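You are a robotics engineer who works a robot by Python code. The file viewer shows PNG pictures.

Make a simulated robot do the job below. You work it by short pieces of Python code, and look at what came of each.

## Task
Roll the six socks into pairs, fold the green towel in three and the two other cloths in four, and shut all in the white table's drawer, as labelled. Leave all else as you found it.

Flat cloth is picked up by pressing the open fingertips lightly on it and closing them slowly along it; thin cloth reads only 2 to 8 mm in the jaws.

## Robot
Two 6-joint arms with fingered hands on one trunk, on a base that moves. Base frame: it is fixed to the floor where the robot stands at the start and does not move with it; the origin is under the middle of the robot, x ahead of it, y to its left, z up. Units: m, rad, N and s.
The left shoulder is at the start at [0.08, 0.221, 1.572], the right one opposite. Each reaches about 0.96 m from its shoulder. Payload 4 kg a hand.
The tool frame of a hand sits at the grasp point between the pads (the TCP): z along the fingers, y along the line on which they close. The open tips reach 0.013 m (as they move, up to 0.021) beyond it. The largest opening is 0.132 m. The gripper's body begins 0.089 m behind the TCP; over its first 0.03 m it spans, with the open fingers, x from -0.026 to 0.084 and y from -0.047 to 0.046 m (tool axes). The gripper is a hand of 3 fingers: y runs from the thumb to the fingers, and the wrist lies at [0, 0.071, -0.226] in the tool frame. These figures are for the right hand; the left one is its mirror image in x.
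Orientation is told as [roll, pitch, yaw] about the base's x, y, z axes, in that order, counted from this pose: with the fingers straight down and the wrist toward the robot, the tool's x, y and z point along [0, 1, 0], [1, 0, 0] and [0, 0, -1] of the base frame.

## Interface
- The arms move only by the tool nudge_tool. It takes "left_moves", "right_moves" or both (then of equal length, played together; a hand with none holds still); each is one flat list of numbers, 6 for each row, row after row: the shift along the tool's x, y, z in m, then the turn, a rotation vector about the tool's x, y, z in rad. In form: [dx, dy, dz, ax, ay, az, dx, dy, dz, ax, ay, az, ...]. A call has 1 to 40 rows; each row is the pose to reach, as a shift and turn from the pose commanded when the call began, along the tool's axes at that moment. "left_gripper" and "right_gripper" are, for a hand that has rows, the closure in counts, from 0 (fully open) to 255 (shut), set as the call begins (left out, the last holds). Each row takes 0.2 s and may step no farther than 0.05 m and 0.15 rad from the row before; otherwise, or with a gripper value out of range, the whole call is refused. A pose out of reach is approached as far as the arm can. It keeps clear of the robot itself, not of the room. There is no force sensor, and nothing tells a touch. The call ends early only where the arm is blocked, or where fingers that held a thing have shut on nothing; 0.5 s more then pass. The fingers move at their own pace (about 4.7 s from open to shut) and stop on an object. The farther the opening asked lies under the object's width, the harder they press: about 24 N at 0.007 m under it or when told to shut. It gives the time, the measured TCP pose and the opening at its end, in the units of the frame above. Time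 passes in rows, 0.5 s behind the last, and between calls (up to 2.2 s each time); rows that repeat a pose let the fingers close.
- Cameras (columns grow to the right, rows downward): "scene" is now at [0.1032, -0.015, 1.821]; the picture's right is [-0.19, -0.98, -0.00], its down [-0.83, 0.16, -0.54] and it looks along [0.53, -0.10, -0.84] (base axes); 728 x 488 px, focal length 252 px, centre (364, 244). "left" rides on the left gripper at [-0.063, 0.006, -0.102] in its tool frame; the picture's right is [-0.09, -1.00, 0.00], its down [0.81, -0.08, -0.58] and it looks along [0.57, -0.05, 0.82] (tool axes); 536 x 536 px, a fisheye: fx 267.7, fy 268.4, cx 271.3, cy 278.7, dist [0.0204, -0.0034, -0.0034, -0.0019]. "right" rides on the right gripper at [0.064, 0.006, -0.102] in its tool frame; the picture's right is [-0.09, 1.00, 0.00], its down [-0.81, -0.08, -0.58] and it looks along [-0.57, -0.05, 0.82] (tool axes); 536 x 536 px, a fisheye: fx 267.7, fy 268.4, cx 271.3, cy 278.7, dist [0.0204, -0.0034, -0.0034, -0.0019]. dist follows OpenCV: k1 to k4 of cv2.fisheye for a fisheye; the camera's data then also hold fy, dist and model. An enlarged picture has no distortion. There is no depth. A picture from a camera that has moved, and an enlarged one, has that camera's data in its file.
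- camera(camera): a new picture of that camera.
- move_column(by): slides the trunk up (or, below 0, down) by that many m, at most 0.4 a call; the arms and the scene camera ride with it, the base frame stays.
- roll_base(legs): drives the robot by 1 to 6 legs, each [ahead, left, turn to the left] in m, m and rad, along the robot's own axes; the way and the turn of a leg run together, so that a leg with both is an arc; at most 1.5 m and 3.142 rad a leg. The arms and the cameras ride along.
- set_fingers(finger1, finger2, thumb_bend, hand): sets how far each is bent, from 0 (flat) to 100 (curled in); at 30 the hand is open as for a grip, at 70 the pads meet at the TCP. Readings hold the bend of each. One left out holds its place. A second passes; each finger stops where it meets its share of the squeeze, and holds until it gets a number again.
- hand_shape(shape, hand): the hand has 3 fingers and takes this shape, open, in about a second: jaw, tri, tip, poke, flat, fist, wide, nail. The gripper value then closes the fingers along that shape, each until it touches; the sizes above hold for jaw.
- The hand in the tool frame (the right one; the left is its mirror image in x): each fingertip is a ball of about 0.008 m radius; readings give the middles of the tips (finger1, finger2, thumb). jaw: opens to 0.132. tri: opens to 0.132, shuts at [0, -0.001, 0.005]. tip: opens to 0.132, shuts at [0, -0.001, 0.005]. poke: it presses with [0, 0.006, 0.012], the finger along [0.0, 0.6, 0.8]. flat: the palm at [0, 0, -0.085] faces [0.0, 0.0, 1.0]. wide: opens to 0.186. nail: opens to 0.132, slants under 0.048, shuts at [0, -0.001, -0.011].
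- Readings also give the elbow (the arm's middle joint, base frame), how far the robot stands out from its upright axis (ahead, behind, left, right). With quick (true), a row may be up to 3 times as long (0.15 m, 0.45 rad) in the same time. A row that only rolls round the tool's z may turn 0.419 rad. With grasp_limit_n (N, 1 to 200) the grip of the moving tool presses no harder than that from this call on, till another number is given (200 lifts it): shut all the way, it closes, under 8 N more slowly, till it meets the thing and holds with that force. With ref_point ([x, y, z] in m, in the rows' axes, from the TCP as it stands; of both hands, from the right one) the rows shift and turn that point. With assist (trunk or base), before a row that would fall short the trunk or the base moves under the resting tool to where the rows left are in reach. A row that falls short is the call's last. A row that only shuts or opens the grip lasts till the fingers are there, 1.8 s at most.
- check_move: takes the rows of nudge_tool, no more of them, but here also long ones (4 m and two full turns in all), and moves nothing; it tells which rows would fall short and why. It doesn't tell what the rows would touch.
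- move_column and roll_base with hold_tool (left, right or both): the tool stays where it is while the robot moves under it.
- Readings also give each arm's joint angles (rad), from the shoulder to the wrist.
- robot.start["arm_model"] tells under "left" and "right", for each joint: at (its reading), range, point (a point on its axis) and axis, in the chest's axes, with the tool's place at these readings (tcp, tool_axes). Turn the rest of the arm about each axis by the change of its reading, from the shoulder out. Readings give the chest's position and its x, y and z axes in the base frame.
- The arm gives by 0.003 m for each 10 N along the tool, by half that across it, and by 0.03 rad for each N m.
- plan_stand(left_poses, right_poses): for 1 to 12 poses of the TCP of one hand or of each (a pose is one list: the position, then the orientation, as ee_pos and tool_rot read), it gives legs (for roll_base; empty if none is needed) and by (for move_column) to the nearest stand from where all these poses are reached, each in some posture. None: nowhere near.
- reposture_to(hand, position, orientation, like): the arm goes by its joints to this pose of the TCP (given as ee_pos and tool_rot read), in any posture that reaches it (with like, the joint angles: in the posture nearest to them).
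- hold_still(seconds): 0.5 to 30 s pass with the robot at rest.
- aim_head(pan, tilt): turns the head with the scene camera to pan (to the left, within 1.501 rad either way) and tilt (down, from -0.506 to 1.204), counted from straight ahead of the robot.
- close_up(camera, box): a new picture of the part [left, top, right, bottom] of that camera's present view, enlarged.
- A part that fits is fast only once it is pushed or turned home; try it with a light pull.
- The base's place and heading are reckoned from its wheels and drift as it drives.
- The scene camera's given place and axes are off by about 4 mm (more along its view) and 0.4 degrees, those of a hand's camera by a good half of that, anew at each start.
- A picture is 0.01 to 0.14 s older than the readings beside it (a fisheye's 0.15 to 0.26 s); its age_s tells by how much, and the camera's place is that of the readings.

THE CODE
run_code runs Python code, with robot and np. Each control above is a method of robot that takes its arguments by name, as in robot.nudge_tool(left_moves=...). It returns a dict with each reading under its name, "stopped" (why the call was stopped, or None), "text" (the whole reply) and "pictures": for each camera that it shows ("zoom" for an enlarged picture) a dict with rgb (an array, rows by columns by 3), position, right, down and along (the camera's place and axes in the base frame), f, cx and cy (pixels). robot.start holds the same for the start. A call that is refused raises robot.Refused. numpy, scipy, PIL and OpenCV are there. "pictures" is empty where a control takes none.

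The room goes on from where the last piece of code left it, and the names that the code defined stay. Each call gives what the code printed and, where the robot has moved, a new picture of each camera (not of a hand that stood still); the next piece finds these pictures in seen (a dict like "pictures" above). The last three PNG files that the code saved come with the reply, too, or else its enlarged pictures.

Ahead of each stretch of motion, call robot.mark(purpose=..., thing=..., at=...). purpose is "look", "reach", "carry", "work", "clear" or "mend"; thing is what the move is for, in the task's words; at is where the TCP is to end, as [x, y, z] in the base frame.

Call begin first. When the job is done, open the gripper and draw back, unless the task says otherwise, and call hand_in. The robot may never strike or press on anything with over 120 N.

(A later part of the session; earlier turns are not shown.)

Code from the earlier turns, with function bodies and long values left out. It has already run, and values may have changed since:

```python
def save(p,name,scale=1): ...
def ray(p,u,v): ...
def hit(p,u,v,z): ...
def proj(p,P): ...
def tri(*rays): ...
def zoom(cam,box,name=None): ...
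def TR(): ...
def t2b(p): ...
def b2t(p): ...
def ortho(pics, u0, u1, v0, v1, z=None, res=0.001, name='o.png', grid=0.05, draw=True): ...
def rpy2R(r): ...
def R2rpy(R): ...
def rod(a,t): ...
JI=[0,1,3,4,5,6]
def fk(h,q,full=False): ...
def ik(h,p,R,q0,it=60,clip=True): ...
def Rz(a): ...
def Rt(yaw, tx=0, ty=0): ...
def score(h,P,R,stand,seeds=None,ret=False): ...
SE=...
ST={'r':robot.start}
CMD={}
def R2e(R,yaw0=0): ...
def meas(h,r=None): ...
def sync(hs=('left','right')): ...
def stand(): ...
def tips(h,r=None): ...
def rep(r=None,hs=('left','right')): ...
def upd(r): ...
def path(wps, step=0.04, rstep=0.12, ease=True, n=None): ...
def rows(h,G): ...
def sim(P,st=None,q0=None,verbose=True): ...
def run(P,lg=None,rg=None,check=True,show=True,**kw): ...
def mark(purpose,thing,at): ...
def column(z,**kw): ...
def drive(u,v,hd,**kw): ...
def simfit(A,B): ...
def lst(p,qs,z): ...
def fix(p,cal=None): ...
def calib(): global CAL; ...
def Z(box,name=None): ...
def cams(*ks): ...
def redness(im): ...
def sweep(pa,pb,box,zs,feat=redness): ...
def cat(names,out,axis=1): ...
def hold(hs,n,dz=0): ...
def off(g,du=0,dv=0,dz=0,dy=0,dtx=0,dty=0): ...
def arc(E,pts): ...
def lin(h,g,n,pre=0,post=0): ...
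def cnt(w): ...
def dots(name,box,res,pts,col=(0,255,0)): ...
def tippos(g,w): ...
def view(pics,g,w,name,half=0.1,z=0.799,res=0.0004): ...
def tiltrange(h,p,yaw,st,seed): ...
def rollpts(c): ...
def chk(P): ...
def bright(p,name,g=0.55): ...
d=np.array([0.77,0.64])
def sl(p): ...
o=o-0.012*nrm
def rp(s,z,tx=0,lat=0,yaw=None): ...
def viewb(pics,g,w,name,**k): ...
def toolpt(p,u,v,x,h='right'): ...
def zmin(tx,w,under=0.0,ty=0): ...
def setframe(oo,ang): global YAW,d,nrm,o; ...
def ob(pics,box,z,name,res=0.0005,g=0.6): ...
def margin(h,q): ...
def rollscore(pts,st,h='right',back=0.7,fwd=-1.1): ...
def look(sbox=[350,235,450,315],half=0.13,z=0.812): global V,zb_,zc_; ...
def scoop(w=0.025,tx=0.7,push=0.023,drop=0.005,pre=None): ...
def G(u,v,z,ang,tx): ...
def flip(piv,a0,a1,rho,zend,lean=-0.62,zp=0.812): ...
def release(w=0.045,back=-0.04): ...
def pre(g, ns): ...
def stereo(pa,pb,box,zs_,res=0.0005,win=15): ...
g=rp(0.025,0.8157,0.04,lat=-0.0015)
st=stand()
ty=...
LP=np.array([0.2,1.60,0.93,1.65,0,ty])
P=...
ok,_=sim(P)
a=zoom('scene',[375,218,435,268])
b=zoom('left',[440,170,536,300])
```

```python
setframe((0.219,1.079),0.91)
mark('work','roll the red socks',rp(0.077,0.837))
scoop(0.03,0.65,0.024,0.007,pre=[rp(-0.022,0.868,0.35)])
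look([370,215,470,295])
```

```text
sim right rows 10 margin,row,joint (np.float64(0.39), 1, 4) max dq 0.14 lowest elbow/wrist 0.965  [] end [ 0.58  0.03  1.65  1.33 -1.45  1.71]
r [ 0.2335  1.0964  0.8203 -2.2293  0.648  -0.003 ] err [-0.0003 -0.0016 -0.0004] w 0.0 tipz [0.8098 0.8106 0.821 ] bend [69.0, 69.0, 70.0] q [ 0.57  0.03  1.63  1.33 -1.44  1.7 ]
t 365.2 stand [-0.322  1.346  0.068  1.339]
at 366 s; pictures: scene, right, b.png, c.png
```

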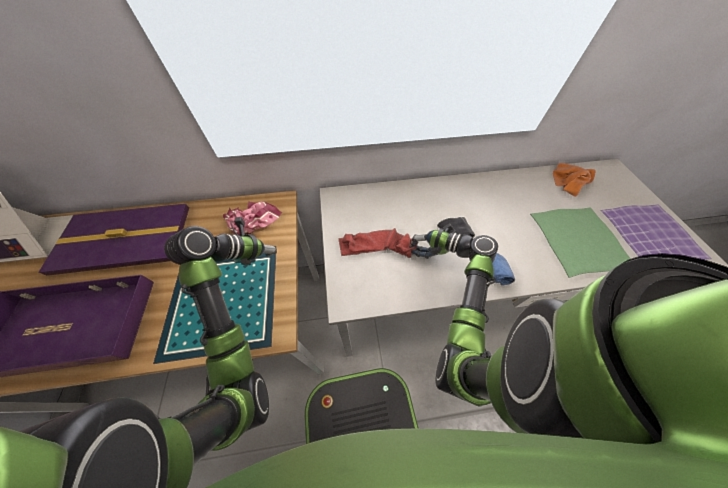

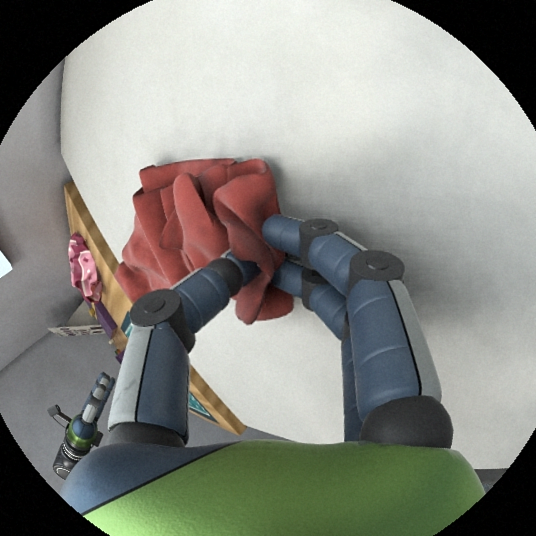

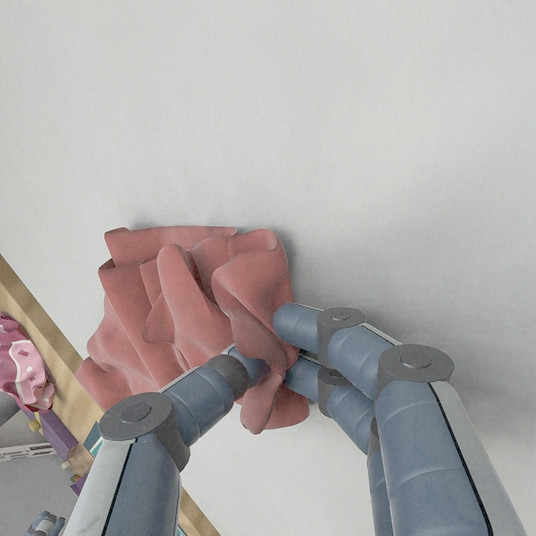

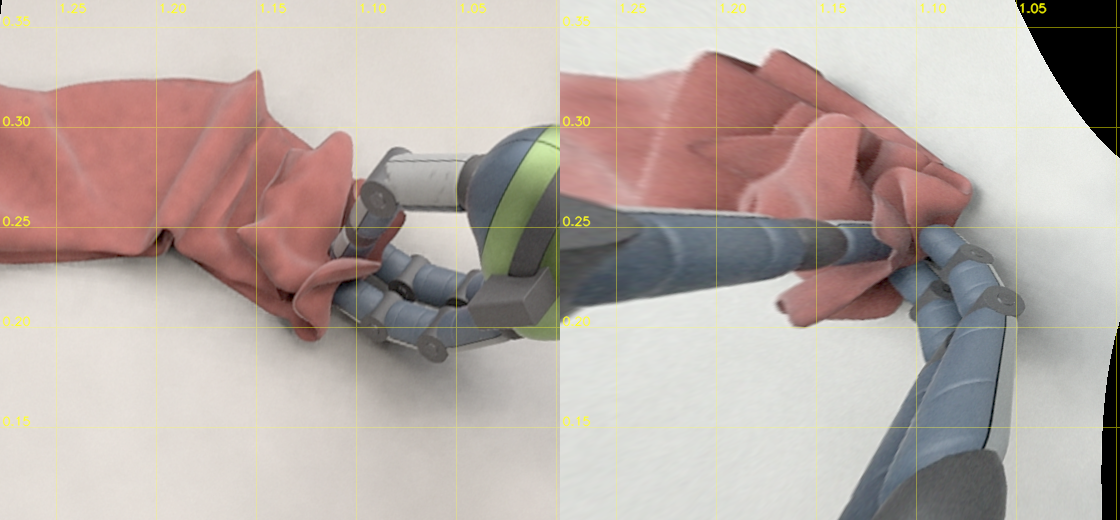

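```python
piv=o+0.050*d
flip(piv,0.91,0.98,0.036,0.838,zp=0.818)
release(0.04,-0.045)
look([365,210,465,290])
a=zoom('scene',[365,215,425,265]); bright(a,'a.png',0.7)
```

```text
sim right rows 12 margin,row,joint (np.float64(0.25), 9, 4) max dq 0.13 lowest elbow/wrist 0.966  [] end [-0.07  0.47  1.34  0.06 -1.75  2.31]
r [ 0.2681  1.1455  0.8376 -2.1583 -0.623   0.002 ] err [-0.0003 -0.0008 -0.0004] w 0.0 tipz [0.8373 0.8373 0.8308] bend [70.0, 70.0, 70.0] q [-0.07  0.46  1.36  0.06 -1.76  2.31]
t 369.5 stand [-0.322  1.346  0.068  1.339]
r [ 0.2437  1.108   0.8773 -2.1563  0.152  -0.002 ] err [ 0.0004 -0.0009 -0.0007] w 0.0393 tipz [0.8678 0.8681 0.8766] bend [58.0, 58.0, 58.0] q [ 0.33  0.18  1.84  0.8  -1.64  2.11]
t 374.2 stand [-0.322  1.346  0.068  1.339]
at 374 s; pictures: scene, right, b.png, c.png, a.png
```

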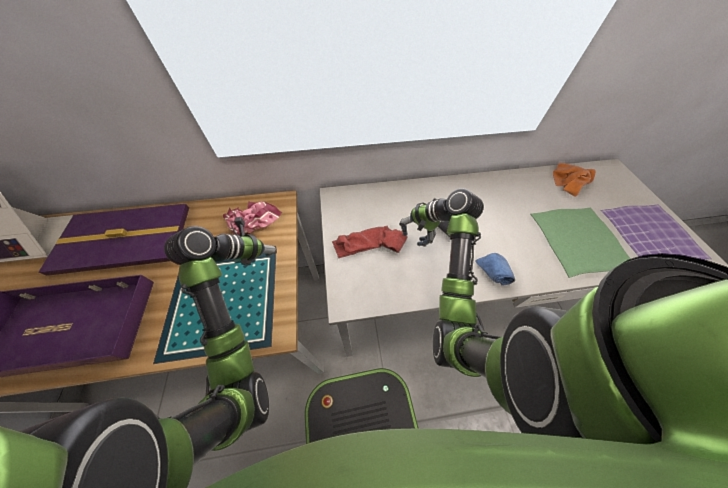

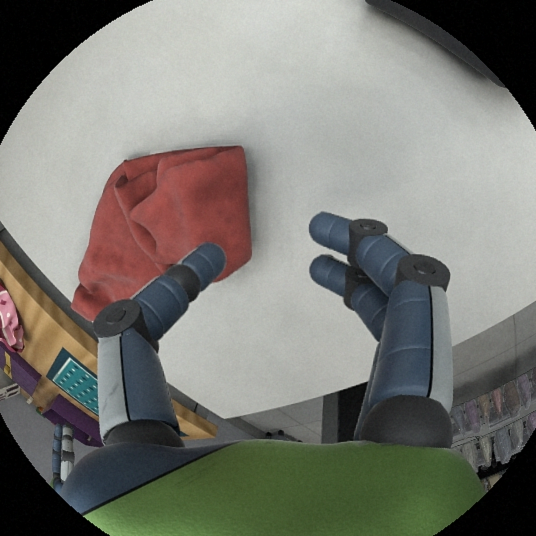

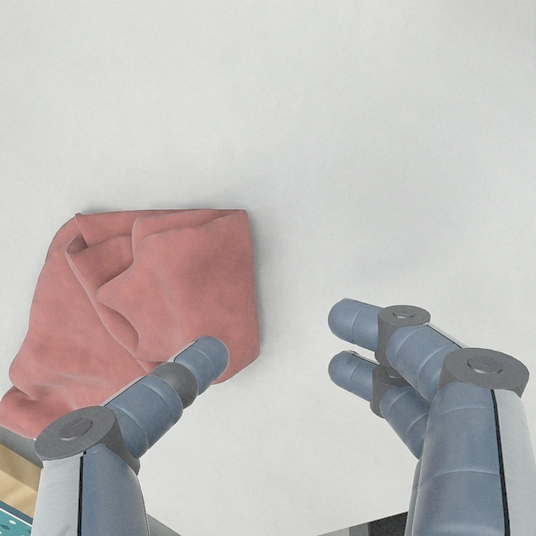

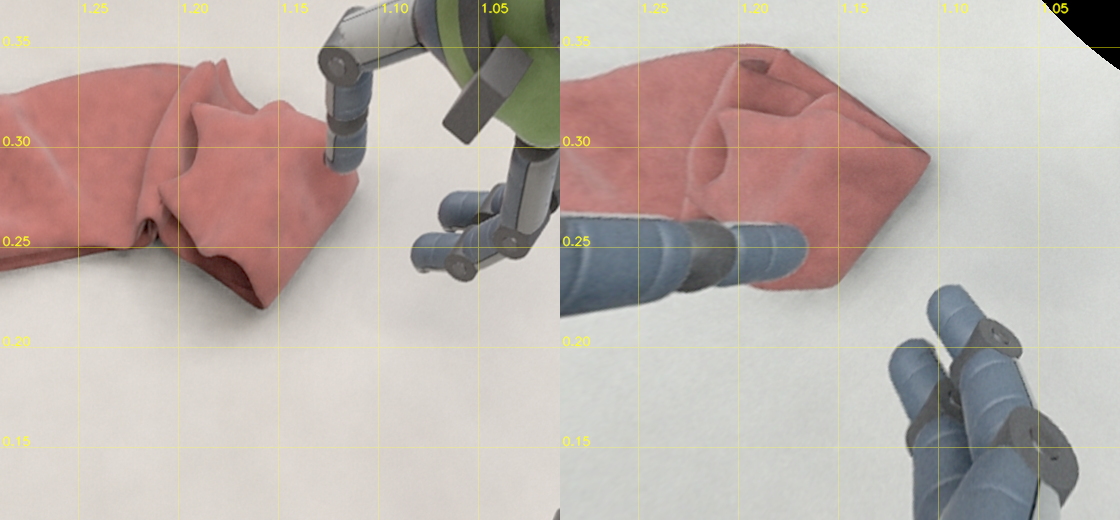

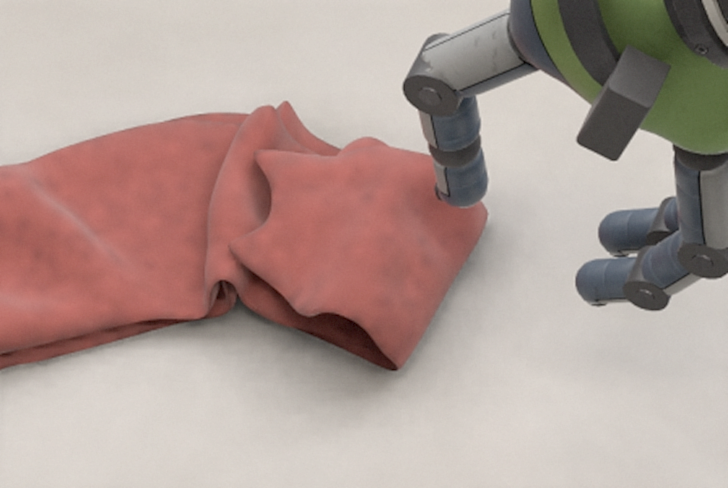

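```python
setframe((0.260,1.130),0.93)
g=rp(0.014,0.8225,0.0)
mark('reach','red socks: rear loop',g)
P=path({'right':[rp(0.006,0.85,0.05),rp(0.014,0.83,0),g]},step=0.012); ok,_=sim(P); print(ok,chk(P))
run(P,rg=cnt(0.04))
run(hold(['right'],1),rg=255)
mark('work','roll the red socks',off(g,-0.01,-0.065,0.01))
run(path({'right':[off(g,-0.004,-0.015,0.008),off(g,-0.012,-0.07,0.012)]},step=0.014))
look([345,205,465,295],half=0.15)
a=zoom('scene',[335,205,435,275]); bright(a,'a.png',0.7)
```

```text
sim right rows 8 margin,row,joint (np.float64(0.39), 0, 4) max dq 0.04 lowest elbow/wrist 0.978  [] end [ 0.18  0.22  1.65  0.59 -1.49  2.17]
True True
r [ 0.2683  1.1406  0.8234 -2.2083  0.003  -0.002 ] err [-0.0001 -0.0006  0.0009] w 0.0397 tipz [0.8181 0.8183 0.8195] bend [58.0, 58.0, 58.0] q [ 0.18  0.22  1.66  0.6  -1.5   2.17]
t 376.3 stand [-0.322  1.346  0.068  1.339]
r [ 0.2685  1.1403  0.8231 -2.2083  0.002  -0.002 ] err [ 0.0001 -0.001   0.0006] w 0.0 tipz [0.8171 0.817  0.8193] bend [71.0, 71.0, 69.0] q [ 0.18  0.22  1.66  0.59 -1.5   2.17]
t 379.0 stand [-0.322  1.346  0.068  1.339]
r [ 0.2568  1.0703  0.8341 -2.2073  0.002  -0.002 ] err [ 0.0005 -0.0009 -0.0004] w 0.0 tipz [0.8281 0.8286 0.8303] bend [71.0, 71.0, 69.0] q [ 0.33  0.23  1.68  0.65 -1.61  2.07]
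t 381.1 stand [-0.322  1.346  0.068  1.339]
at 384 s; pictures: scene, right, b.png, c.png, a.png
```

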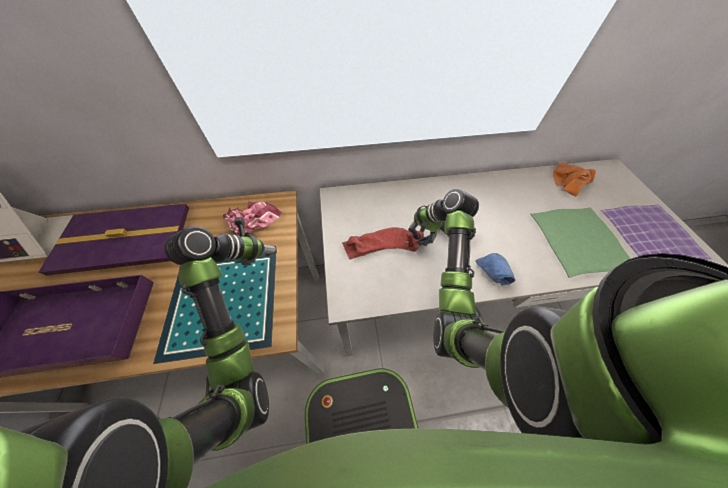

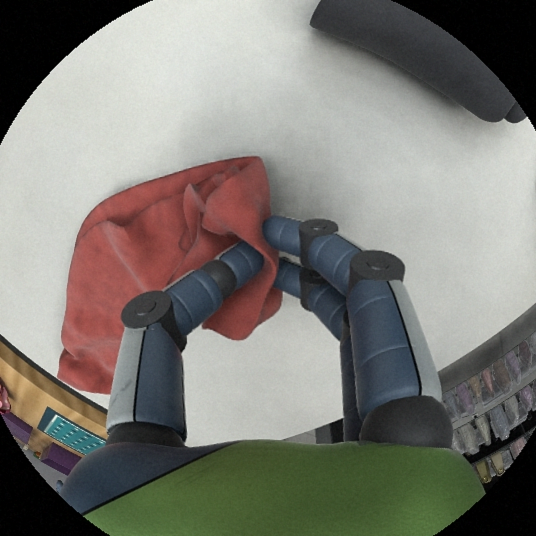

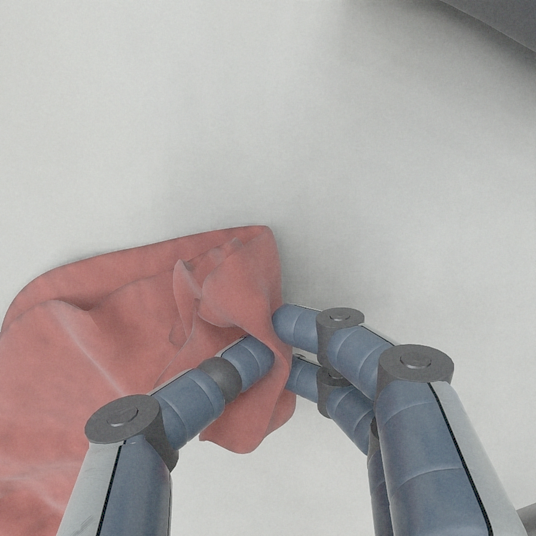

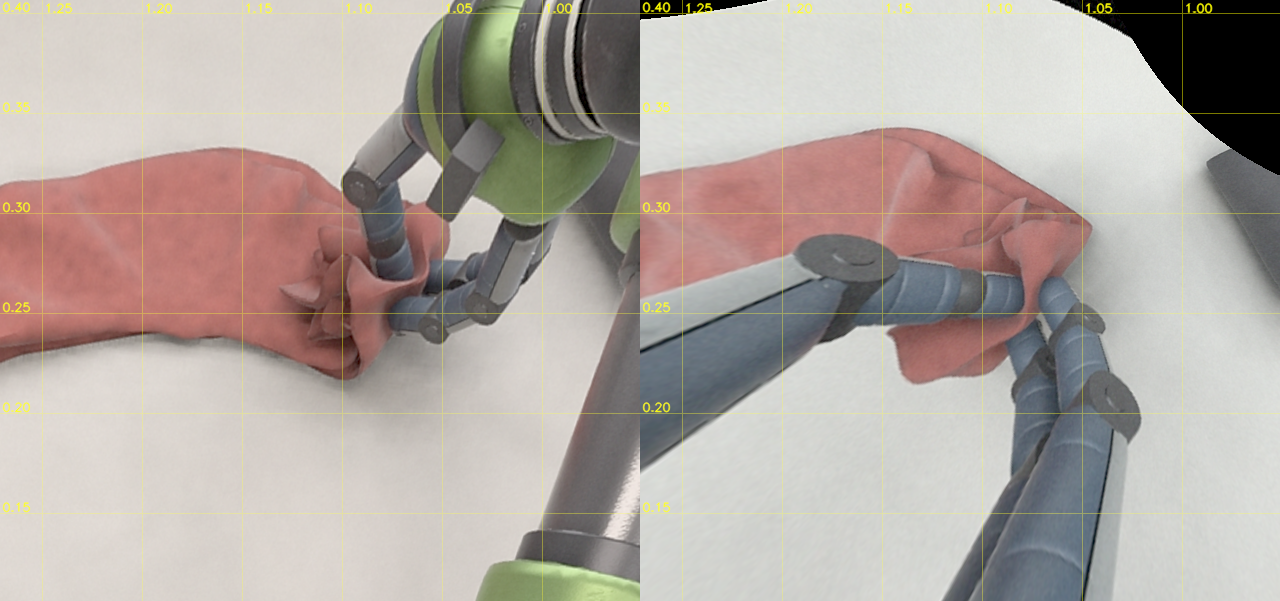

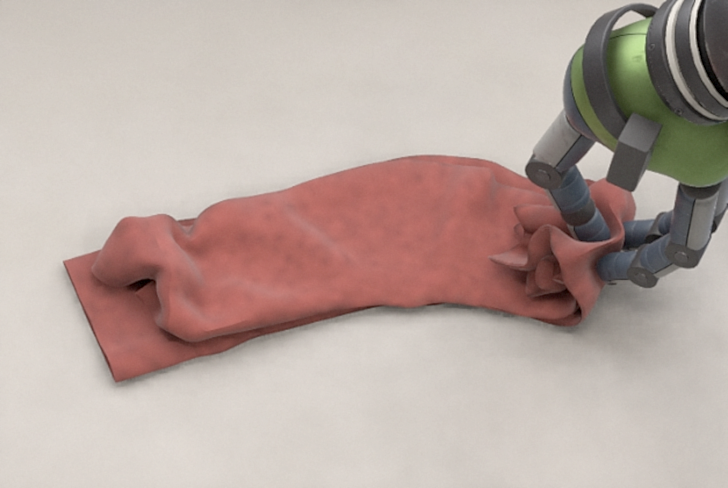

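```python
W=[G(0.264,1.082,0.857,0.98,-0.03),G(0.275,1.104,0.875,1.08,-0.17),G(0.284,1.131,0.86,1.22,-0.42),G(0.289,1.154,0.838,1.35,-0.62)]
P=path({'right':W},step=0.012,rstep=0.13); ok,_=sim(P); print(ok,chk(P))
mark('work','roll the red socks',W[-1])
run(P)
release(0.045,-0.05)
look([345,205,465,295],half=0.15)
a=zoom('scene',[335,205,435,275]); bright(a,'a.png',0.7)
```

```text
sim right rows 12 margin,row,joint (np.float64(0.2), 7, 4) max dq 0.08 lowest elbow/wrist 0.985  [] end [-0.1   0.46  1.35  0.07 -1.77  1.98]
True True
r [ 0.2892  1.1538  0.8379 -1.7883 -0.623   0.002 ] err [ 0.0002 -0.0002 -0.0001] w 0.0 tipz [0.8367 0.8362 0.8303] bend [71.0, 71.0, 69.0] q [-0.1   0.45  1.36  0.07 -1.78  1.97]
t 388.4 stand [-0.322  1.346  0.068  1.339]
r [ 0.2789  1.1046  0.8777 -1.7863  0.152   0.    ] err [ 0.0008 -0.0006 -0.0003] w 0.0433 tipz [0.8675 0.8668 0.8783] bend [56.0, 56.0, 57.0] q [ 0.33  0.36  1.58  0.9  -1.85  1.83]
t 393.5 stand [-0.322  1.346  0.068  1.339]
at 394 s; pictures: scene, right, b.png, c.png, a.png
```

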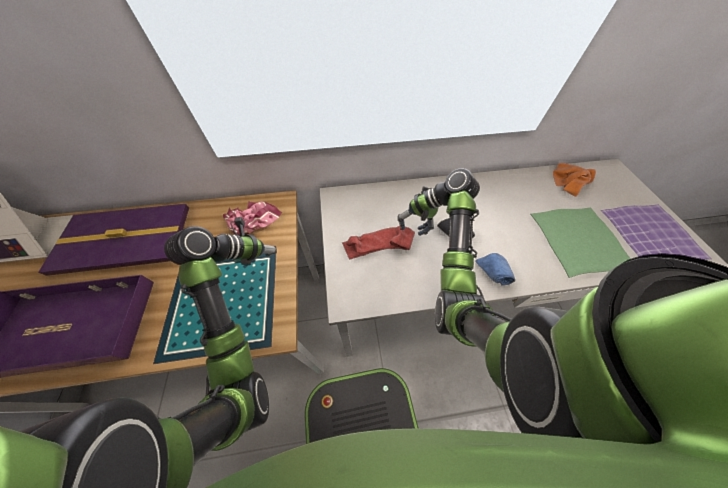

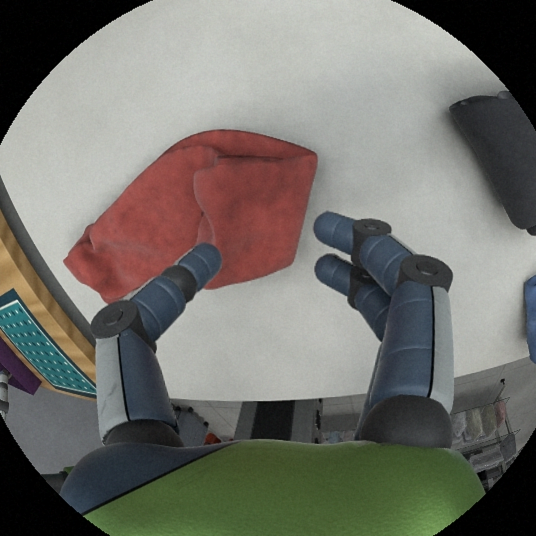

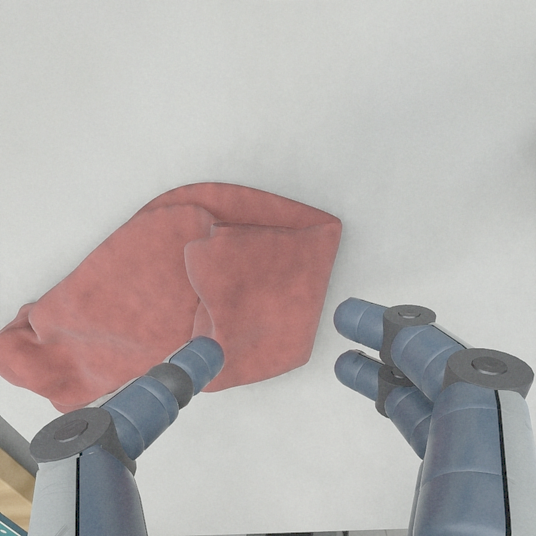

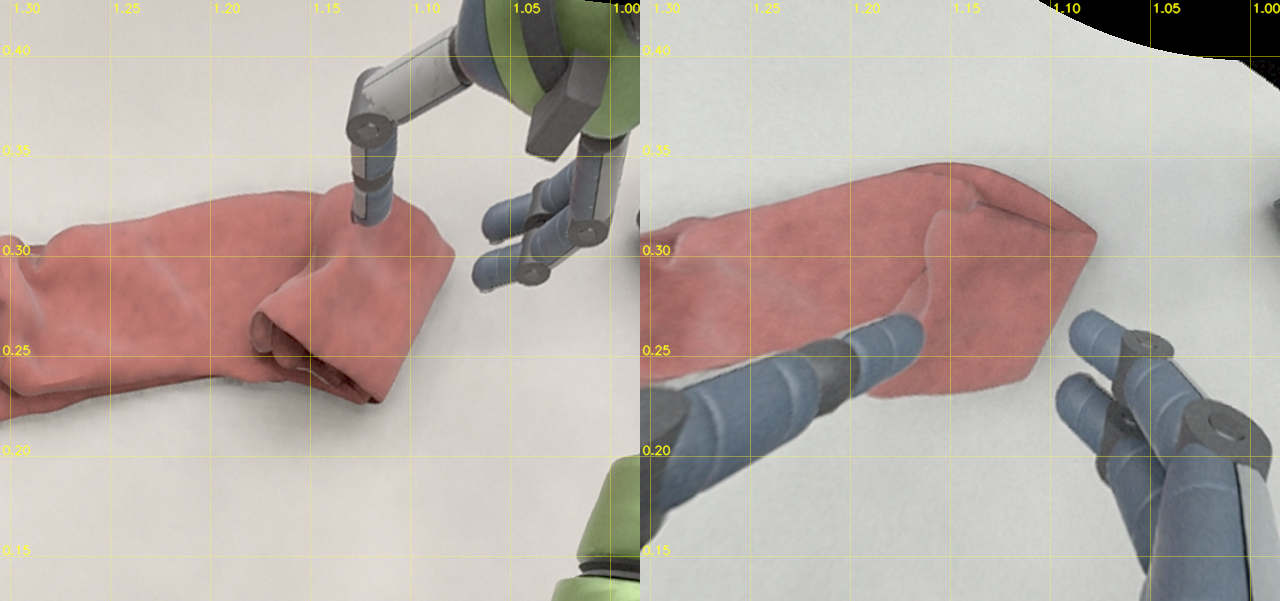

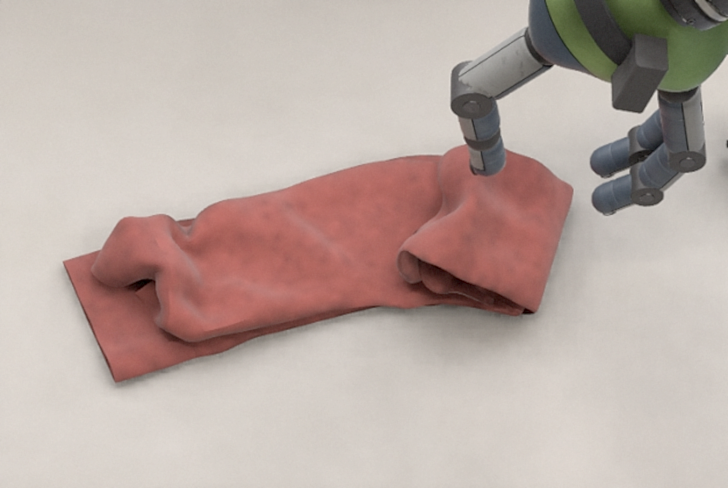

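```python
setframe((0.273,1.094),1.18)
mark('work','roll the red socks',(0.283,1.21,0.843))
scoop(0.036,0.65,0.028,0.008)
flip((0.289,1.158),1.18,1.74,0.055,0.843)
release(0.045,-0.055)
look([335,205,455,295],half=0.15)
a=zoom('scene',[330,205,420,275]); bright(a,'a.png',0.7)
```

```text
sim right rows 11 margin,row,joint (np.float64(0.18), 0, 4) max dq 0.09 lowest elbow/wrist 0.968  [] end [ 0.49  0.27  1.35  1.35 -1.61  1.61]
r [ 0.2837  1.1188  0.8211 -1.9573  0.651   0.002 ] err [ 0.0001 -0.0011 -0.0004] w 0.0 tipz [0.8092 0.8102 0.824 ] bend [67.0, 68.0, 70.0] q [ 0.48  0.27  1.33  1.35 -1.61  1.59]
t 398.1 stand [-0.322  1.346  0.068  1.339]
 sim right rows 14 margin,row,joint (np.float64(0.11), 9, 4) max dq 0.12 lowest elbow/wrist 0.973  [] end [-0.22  0.4   1.46  0.08 -1.85  1.71]
r [ 0.2807  1.2079  0.8431 -1.4003 -0.618   0.004 ] err [ 0.0003 -0.0005  0.0001] w 0.0 tipz [0.8409 0.8406 0.8344] bend [70.0, 70.0, 68.0] q [-0.22  0.39  1.48  0.08 -1.85  1.71]
t 401.4 stand [-0.322  1.346  0.068  1.339]
 sim right rows 16 margin,row,joint (np.float64(0.0), 13, 4) max dq 0.10 lowest elbow/wrist 1.008 BAD [(14, np.float64(0.003)), (15, np.float64(0.005))] end [ 0.22  0.48  1.41  0.91 -2.01  1.61]
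Traceback (most recent call last):
  File "code118", line 5, in <module>
    release(0.045,-0.055)
    ~~~~~~~^^^^^^^^^^^^^^
  File "code80", line 14, in release
    run(path({'right':[rp(0.008,z-0.002,-0.5),rp(0.016,z-0.003,-0.35),rp(0.018,z+0.013,-0.25),rp(0.005,z+0.038,-0.05),rp(back,z+0.04,0.15)]},step=0.009,rstep=0.1),rg=cnt(w))
    ~~~^^^^^^^^^^^^^^^^^^^^^^^^^^^^^^^^^^^^^^^^^^^^^^^^^^^^^^^^^^^^^^^^^^^^^^^^^^^^^^^^^^^^^^^^^^^^^^^^^^^^^^^^^^^^^^^^^^^^^^^^^^^^^^^^^^^^^^^^^^^^^^^^^^^^^^^^^^^^^^^^^^^^^^
  File "code14", line 62, in run
    if not ok: sim(P); raise RuntimeError('path not reachable')
                       ^^^^^^^^^^^^^^^^^^^^^^^^^^^^^^^^^^^^^^^^
RuntimeError: path not reachable
at 403 s; pictures: scene, right
```

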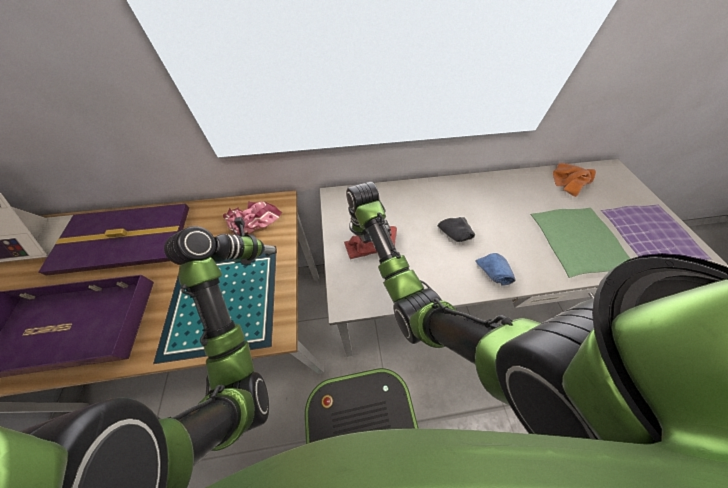

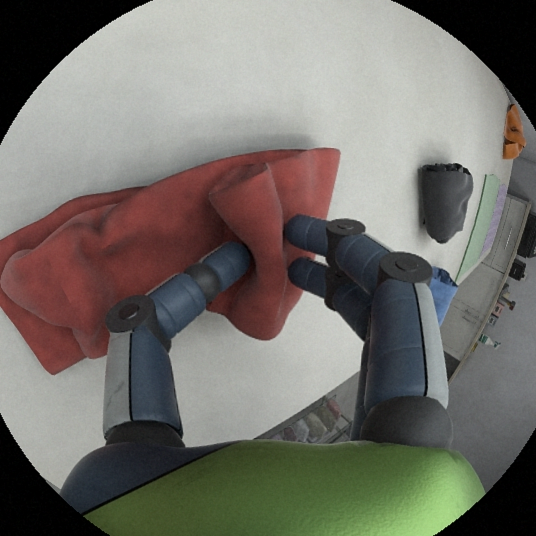

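```python
def release(w=0.045,back=-0.04,dy=0,opened=False):
    g=CMD['right'].copy(); setframe(g[:2],g[3]+np.pi); z=g[2]
    P=path({'right':[rp(0.008,z-0.002,-0.5),rp(0.016,z-0.003,-0.35),rp(0.018,z+0.013,-0.25),off(rp(0.005,z+0.036,-0.05),dy=dy*0.5),off(rp(back,z+0.036,0.15),dy=dy)]},step=0.009,rstep=0.1)
    ok,_=sim(P)
    if not ok: raise RuntimeError('no')
    if not opened: run(hold(['right'],1),rg=cnt(0.022),show=False)
    run(P,rg=cnt(w))
release(0.045,-0.055,dy=-0.25,opened=True)
look([335,205,455,295],half=0.15)
a=zoom('scene',[330,205,420,275]); bright(a,'a.png',0.7)
```

```text
sim right rows 16 margin,row,joint (np.float64(0.1), 6, 4) max dq 0.10 lowest elbow/wrist 1.008  [] end [ 0.23  0.41  1.51  0.9  -1.86  1.79]
r [ 0.2895  1.1534  0.8788 -1.6433  0.15    0.002 ] err [-0.0002 -0.0008 -0.0002] w 0.045 tipz [0.8689 0.8698 0.8798] bend [56.0, 57.0, 56.0] q [ 0.23  0.4   1.53  0.9  -1.87  1.78]
t 408.2 stand [-0.322  1.346  0.068  1.339]
at 408 s; pictures: scene, right, b.png, c.png, a.png
```

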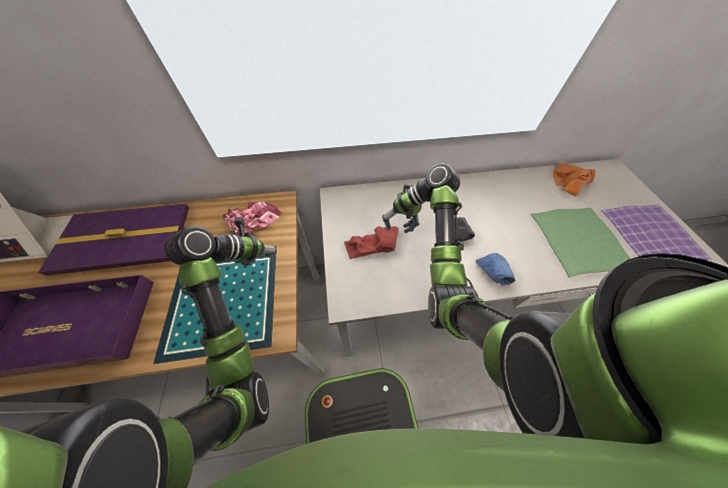

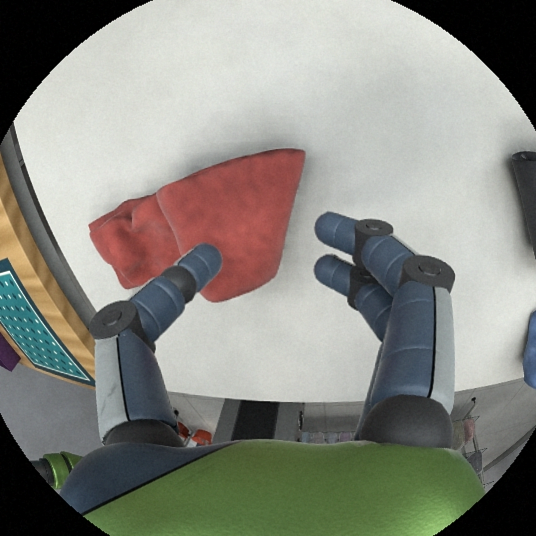

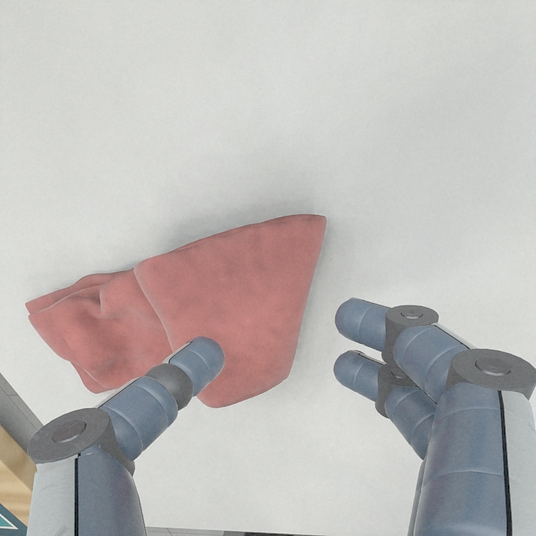

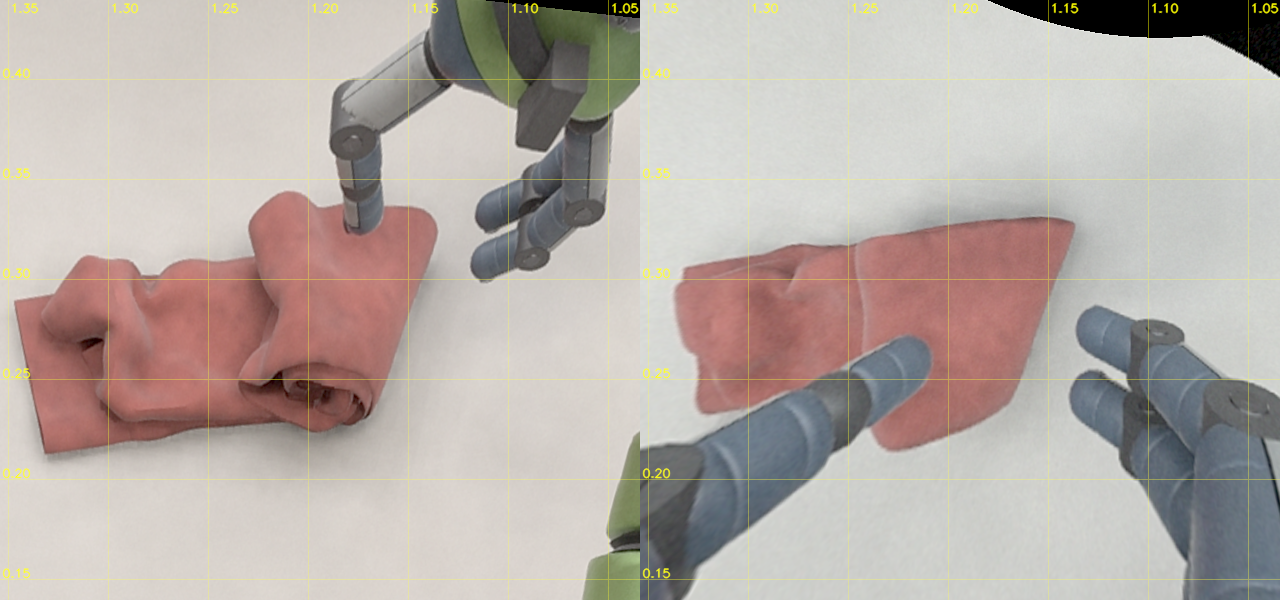

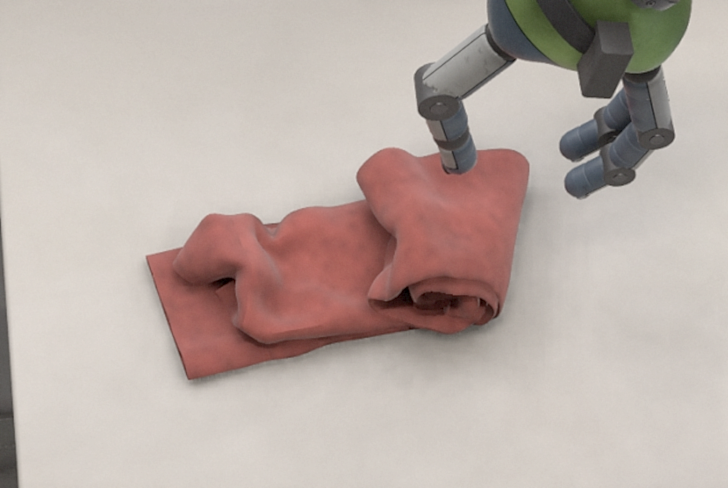

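```python
setframe((0.276,1.156),1.42)
mark('work','roll the red socks',(0.263,1.275,0.847))
scoop(0.044,0.65,0.032,0.009)
flip((0.272,1.224),1.42,1.76,0.056,0.847,zp=0.815)
release(0.05,-0.06,dy=-0.2)
look([325,205,445,295],half=0.15)
a=zoom('scene',[320,205,410,275]); bright(a,'a.png',0.7)
```

```text
sim right rows 11 margin,row,joint (np.float64(0.15), 0, 4) max dq 0.10 lowest elbow/wrist 0.970  [] end [ 0.35  0.33  1.27  1.35 -1.71  1.57]
r [ 0.2807  1.1868  0.8232 -1.7213  0.648  -0.    ] err [-0.0001 -0.0009  0.0003] w 0.0057 tipz [0.8096 0.8085 0.8273] bend [66.0, 66.0, 68.0] q [ 0.35  0.32  1.26  1.35 -1.7   1.55]
t 412.3 stand [-0.322  1.346  0.068  1.339]
 sim right rows 14 margin,row,joint (np.float64(0.11), 9, 4) max dq 0.13 lowest elbow/wrist 0.973  [] end [-0.35  0.41  1.45  0.08 -1.84  1.82]
r [ 0.2619  1.2753  0.8469 -1.3793 -0.621   0.002 ] err [-0.0003  0.0001 -0.0001] w 0.0029 tipz [0.845  0.8459 0.8357] bend [70.0, 69.0, 66.0] q [-0.36  0.4   1.47  0.08 -1.85  1.82]
t 416.4 stand [-0.322  1.346  0.068  1.339]
 sim right rows 16 margin,row,joint (np.float64(0.14), 6, 4) max dq 0.10 lowest elbow/wrist 1.002  [] end [ 0.11  0.37  1.58  0.89 -1.84  1.84]
r [ 0.2737  1.215   0.8823 -1.5783  0.148  -0.002 ] err [ 0.0002 -0.0012 -0.0007] w 0.0498 tipz [0.8723 0.8731 0.8833] bend [55.0, 55.0, 55.0] q [ 0.11  0.36  1.59  0.89 -1.85  1.84]
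t 421.7 stand [-0.322  1.346  0.068  1.339]
at 422 s; pictures: scene, right, b.png, c.png, a.png
```

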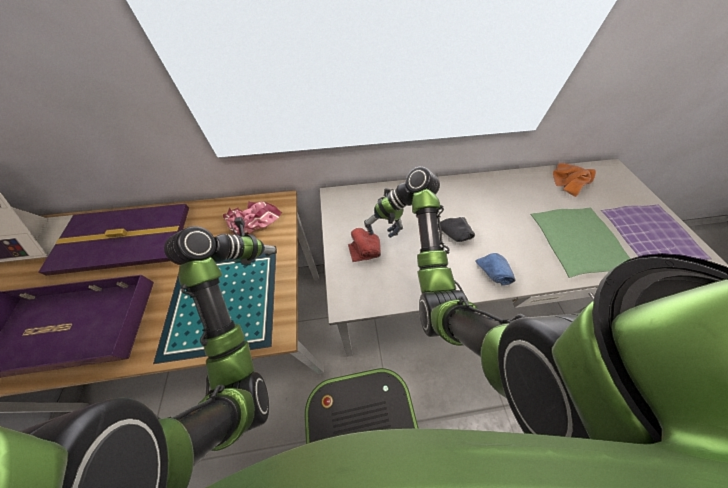

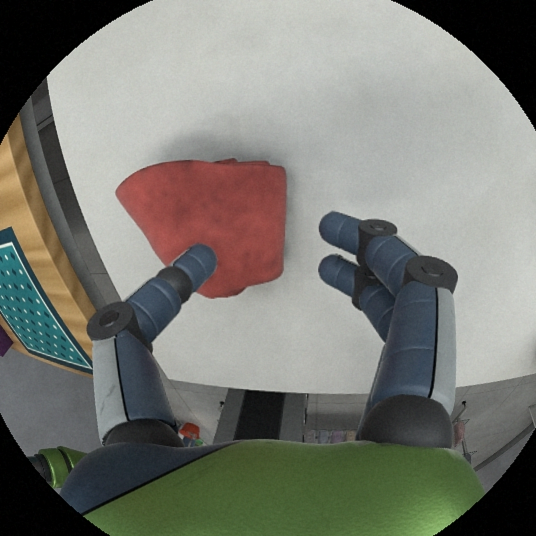

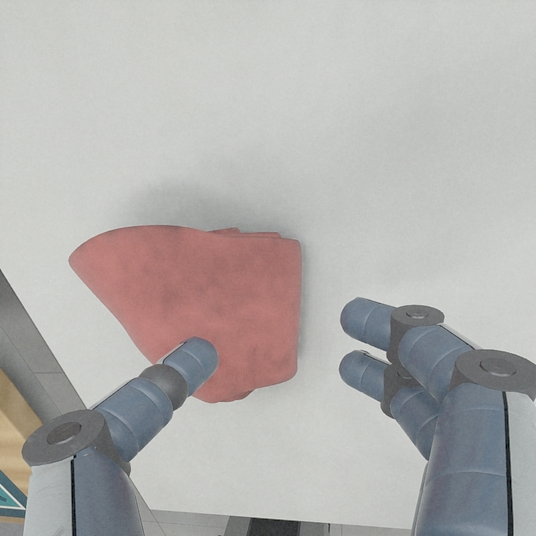

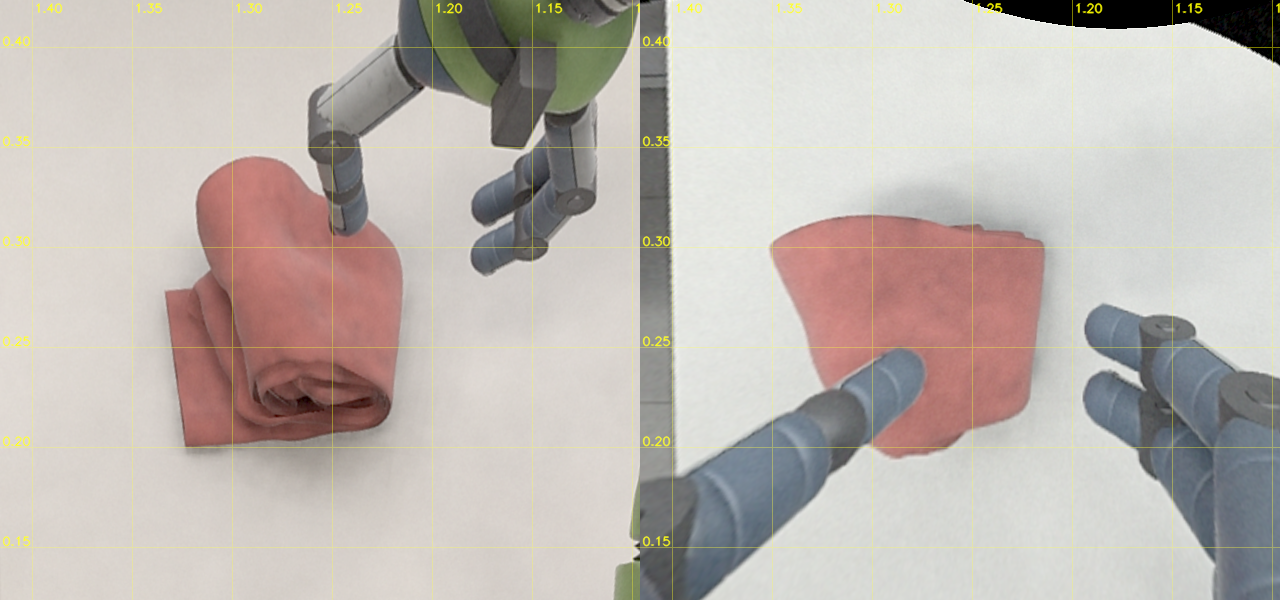

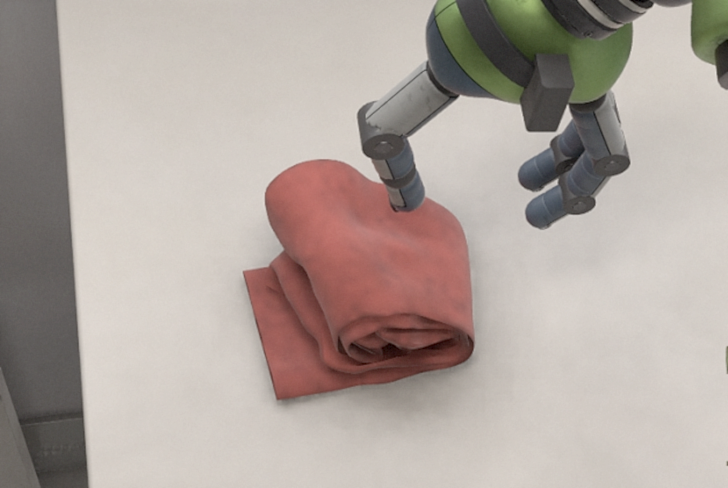

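```python
def LP_(u,v,z,yaw,lean,ax=np.pi):
    # level hand with heading yaw, then leant by 'lean' with the wrist going toward heading ax
    k=np.cross([0,0,1.],[np.cos(ax),np.sin(ax),0]); R=rod(k,lean)@Rt(yaw)
    return np.r_[u,v,z,R2e(R,yaw)]
print(LP_(0,0,0,-2.75,0.8), LP_(0,0,0,np.pi,0.8))
def seed(h,k):
    return SE[k] if h=='right' else SE[k]*np.array([-1,1,1,-1,1,-1])
print(np.array(ST['r']['left_joint angles'])[JI], score('left',(0.3,1.5,0.83),Rt(1.65),stand(),[SE['out']],ret=True))
def seqscore(h,Gs,st,sd):
    q=sd; w=9; mx=0
    for i,g in enumerate(Gs):
        m,qq=score(h,g[:3],Rt(*g[3:]),st,[q],ret=True)
        if qq is None: return -1,None,0
        if i: mx=max(mx,np.abs(qq-q).max())
        q=qq; w=min(w,m)
    return round(w,2),q.round(2),round(mx,2)
for us in(-0.30,-0.38):
  for cz in(1.34,1.45,1.55):
    for yaw in(-2.55,-2.75,-2.9):
        Gs=[LP_(0.315-0.165*(1-np.cos(t*np.pi))/2,0.355,0.815+0.085*np.sin(t*np.pi),yaw,0.85*t) for t in np.linspace(0,1,12)]
        print(us,cz,yaw,seqscore('right',Gs,(us,0.46,0,cz),SE['out']))
```

```text
[ 0.      0.      0.     -2.6066  0.7249  0.3744] [0.     0.     0.     3.1416 0.8    0.    ]
[ 0.173  0.094  2.101  0.784 -1.831  1.614] (np.float64(0.34304822631913856), array([-0.0721,  0.4951,  1.2651,  0.698 , -1.6641,  1.7577]))
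-0.3 1.34 -2.55 (-1, None, 0)
-0.3 1.34 -2.75 (-1, None, 0)
-0.3 1.34 -2.9 (-1, None, 0)
-0.3 1.45 -2.55 (np.float64(-0.01), array([-0.43, -0.42,  1.57,  0.2 ,  0.31,  2.53]), np.float64(0.2))
-0.3 1.45 -2.75 (-1, None, 0)
-0.3 1.45 -2.9 (-1, None, 0)
-0.3 1.55 -2.55 (-1, None, 0)
-0.3 1.55 -2.75 (-1, None, 0)
-0.3 1.55 -2.9 (-1, None, 0)
-0.38 1.34 -2.55 (np.float64(0.1), array([-0.3 , -0.33,  1.85,  0.85, -0.09,  1.85]), np.float64(0.55))
-0.38 1.34 -2.75 (-1, None, 0)
-0.38 1.34 -2.9 (-1, None, 0)
-0.38 1.45 -2.55 (-1, None, 0)
-0.38 1.45 -2.75 (-1, None, 0)
-0.38 1.45 -2.9 (-1, None, 0)
-0.38 1.55 -2.55 (-1, None, 0)
-0.38 1.55 -2.75 (-1, None, 0)
-0.38 1.55 -2.9 (-1, None, 0)
at 422 s; pictures: none, as the robot has not moved
```

```python
def trace(h,Gs,st,sd,pr=True):
    q=np.array(sd,float); out=[]
    for g in Gs:
        p=Rz(-st[2])@(g[:3]-np.array([st[0],st[1],st[3]])); R=Rz(-st[2])@Rt(*g[3:])
        q,e=ik(h,p,R,q,clip=False); out.append(np.r_[q,e,margin(h,q).min()])
    if pr: print(np.array(out).round(2))
    return np.array(out)
for st in [(-0.38,0.46,0,1.36),(-0.45,0.46,0,1.30)]:
  for yaw in(-2.6,):
    Gs=[LP_(0.315-0.165*(1-np.cos(t*np.pi))/2,0.355,0.815+0.085*np.sin(t*np.pi),yaw,0.85*t) for t in np.linspace(0,1,6)]
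    trace('right',Gs,st,SE['out'])
st=(-0.38,0.46,0,1.40)
for yaw in(2.4,2.8,3.14):
    Gs=[LP_(0.315-0.165*(1-np.cos(t*np.pi))/2,0.355,0.815+0.085*np.sin(t*np.pi),yaw,0.85*t) for t in np.linspace(0,1,6)]
    print(yaw); trace('right',Gs,st,SE['in'])
for cz in (1.4,1.58):
  for yaw in(0,-0.5):
    Gs=[LP_(0.315-0.165*(1-np.cos(t*np.pi))/2,0.355,0.815+0.085*np.sin(t*np.pi),yaw,1.0*t) for t in np.linspace(0,1,6)]
    print(cz,yaw); trace('right',Gs,(-0.25,0.46,0,cz),SE['fw'])
```

```text
[[-0.14  0.52  1.12  0.3  -1.01  2.66  0.    0.34]
 [-0.15  0.37  1.47  0.27 -1.03  2.68  0.    0.32]
 [-0.18  0.18  1.77  0.23 -0.97  2.68  0.    0.32]
 [-0.22 -0.05  1.96  0.2  -0.77  2.66  0.    0.34]
 [-0.27 -0.24  1.97  0.19 -0.41  2.61  0.    0.19]
 [-0.31 -0.32  1.78 -1.06  0.03  3.8   0.   -0.8 ]]
[[-0.12  0.77  0.86  0.32 -1.    2.64  0.    0.36]
 [-0.14  0.59  1.28  0.28 -1.07  2.67  0.    0.33]
 [-0.16  0.4   1.63  0.24 -1.06  2.68  0.    0.32]
 [-0.19  0.18  1.87  0.22 -0.91  2.66  0.    0.35]
 [-0.22 -0.04  1.95  0.22 -0.6   2.59  0.    0.39]
 [-0.25 -0.16  1.82  0.47 -0.21  2.28  0.    0.27]]
2.4
[[-0.28  0.64  0.8  -0.65 -1.12 -1.93  0.    0.77]
 [-0.31  0.44  1.25 -0.69 -1.2  -1.96  0.    0.8 ]
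 [-0.36  0.24  1.58 -0.77 -1.21 -1.91  0.    0.67]
 [-0.43  0.03  1.77 -0.92 -1.14 -1.72  0.    0.46]
 [-0.52 -0.14  1.77 -1.18 -1.04 -1.37  0.    0.29]
 [-0.58 -0.19  1.57 -1.51 -1.02 -0.91  0.    0.24]]
2.8
[[-0.25  0.55  0.95 -0.45 -0.94 -2.39  0.    0.61]
 [-0.27  0.38  1.33 -0.5  -0.99 -2.39  0.    0.61]
 [-0.32  0.18  1.64 -0.59 -0.97 -2.32  0.    0.61]
 [-0.38 -0.03  1.82 -0.8  -0.85 -2.11  0.    0.4 ]
 [-0.47 -0.2   1.8  -1.2  -0.73 -1.66  0.    0.23]
 [-0.53 -0.23  1.58 -1.74 -0.75 -1.04  0.    0.2 ]]
3.14
[[-0.21  0.52  1.   -0.18 -0.85 -2.86  0.    0.14]
 [-0.23  0.35  1.37 -0.23 -0.88 -2.85  0.    0.16]
 [-0.27  0.15  1.67 -0.31 -0.83 -2.78  0.    0.22]
 [-0.33 -0.06  1.84 -0.51 -0.66 -2.6   0.    0.37]
 [-0.4  -0.23  1.82 -1.07 -0.45 -2.04  0.    0.2 ]
 [-0.45 -0.26  1.59 -1.98 -0.5  -1.1   0.    0.17]]
1.4 0
[[-0.2   0.56  0.93  0.16 -2.18  0.25  0.   -0.17]
 [-0.23  0.36  1.43  0.14 -2.27  0.29  0.   -0.26]
 [-0.27  0.15  1.81  0.1  -2.25  0.33  0.   -0.24]
 [-0.35 -0.1   2.07  0.04 -2.06  0.37  0.   -0.06]
 [-0.47 -0.34  2.13 -0.04 -1.7   0.46  0.    0.09]
 [-0.59 -0.47  1.99 -0.17 -1.28  0.62  0.   -0.04]]
1.4 -0.5
[[-0.15  0.51  1.02  0.46 -2.08  0.76  0.   -0.07]
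 [-0.16  0.32  1.48  0.45 -2.13  0.81  0.   -0.13]
 [-0.2   0.11  1.86  0.41 -2.09  0.82  0.   -0.09]
 [-0.26 -0.15  2.1   0.33 -1.89  0.78  0.    0.12]
 [-0.35 -0.39  2.15  0.24 -1.5   0.74  0.    0.04]
 [-0.45 -0.52  2.    0.15 -1.03  0.74  0.   -0.09]]
1.58 0
[[-0.2   0.71  0.2   0.13 -1.54  0.16  0.07  0.17]
 [-0.23  0.94 -0.27  0.12 -1.17  0.15  0.   -0.3 ]
 [-0.27  1.17 -0.87  0.15 -0.59  0.14  0.   -0.91]
 [-0.35  1.16 -1.13  0.28 -0.13  0.08  0.   -1.16]
 [-0.47  0.99 -1.12  0.2   0.22  0.27  0.   -1.16]
 [-0.59  0.75 -0.86  0.43  0.4   0.17  0.   -0.9 ]]
1.58 -0.5
[[-0.15  0.65  0.31  0.37 -1.54  0.51  0.06  0.27]
 [-0.16  0.42  0.79  0.38 -1.59  0.56  0.    0.42]
 [-0.2   0.1   1.34  0.35 -1.6   0.61  0.    0.41]
 [-0.26 -0.15  1.58  0.32 -1.39  0.61  0.    0.28]
 [-0.35 -0.31  1.55  0.28 -1.    0.6   0.    0.12]
 [-0.45 -0.31  1.29  0.26 -0.53  0.6   0.    0.12]]
at 422 s; pictures: none, as the robot has not moved
```

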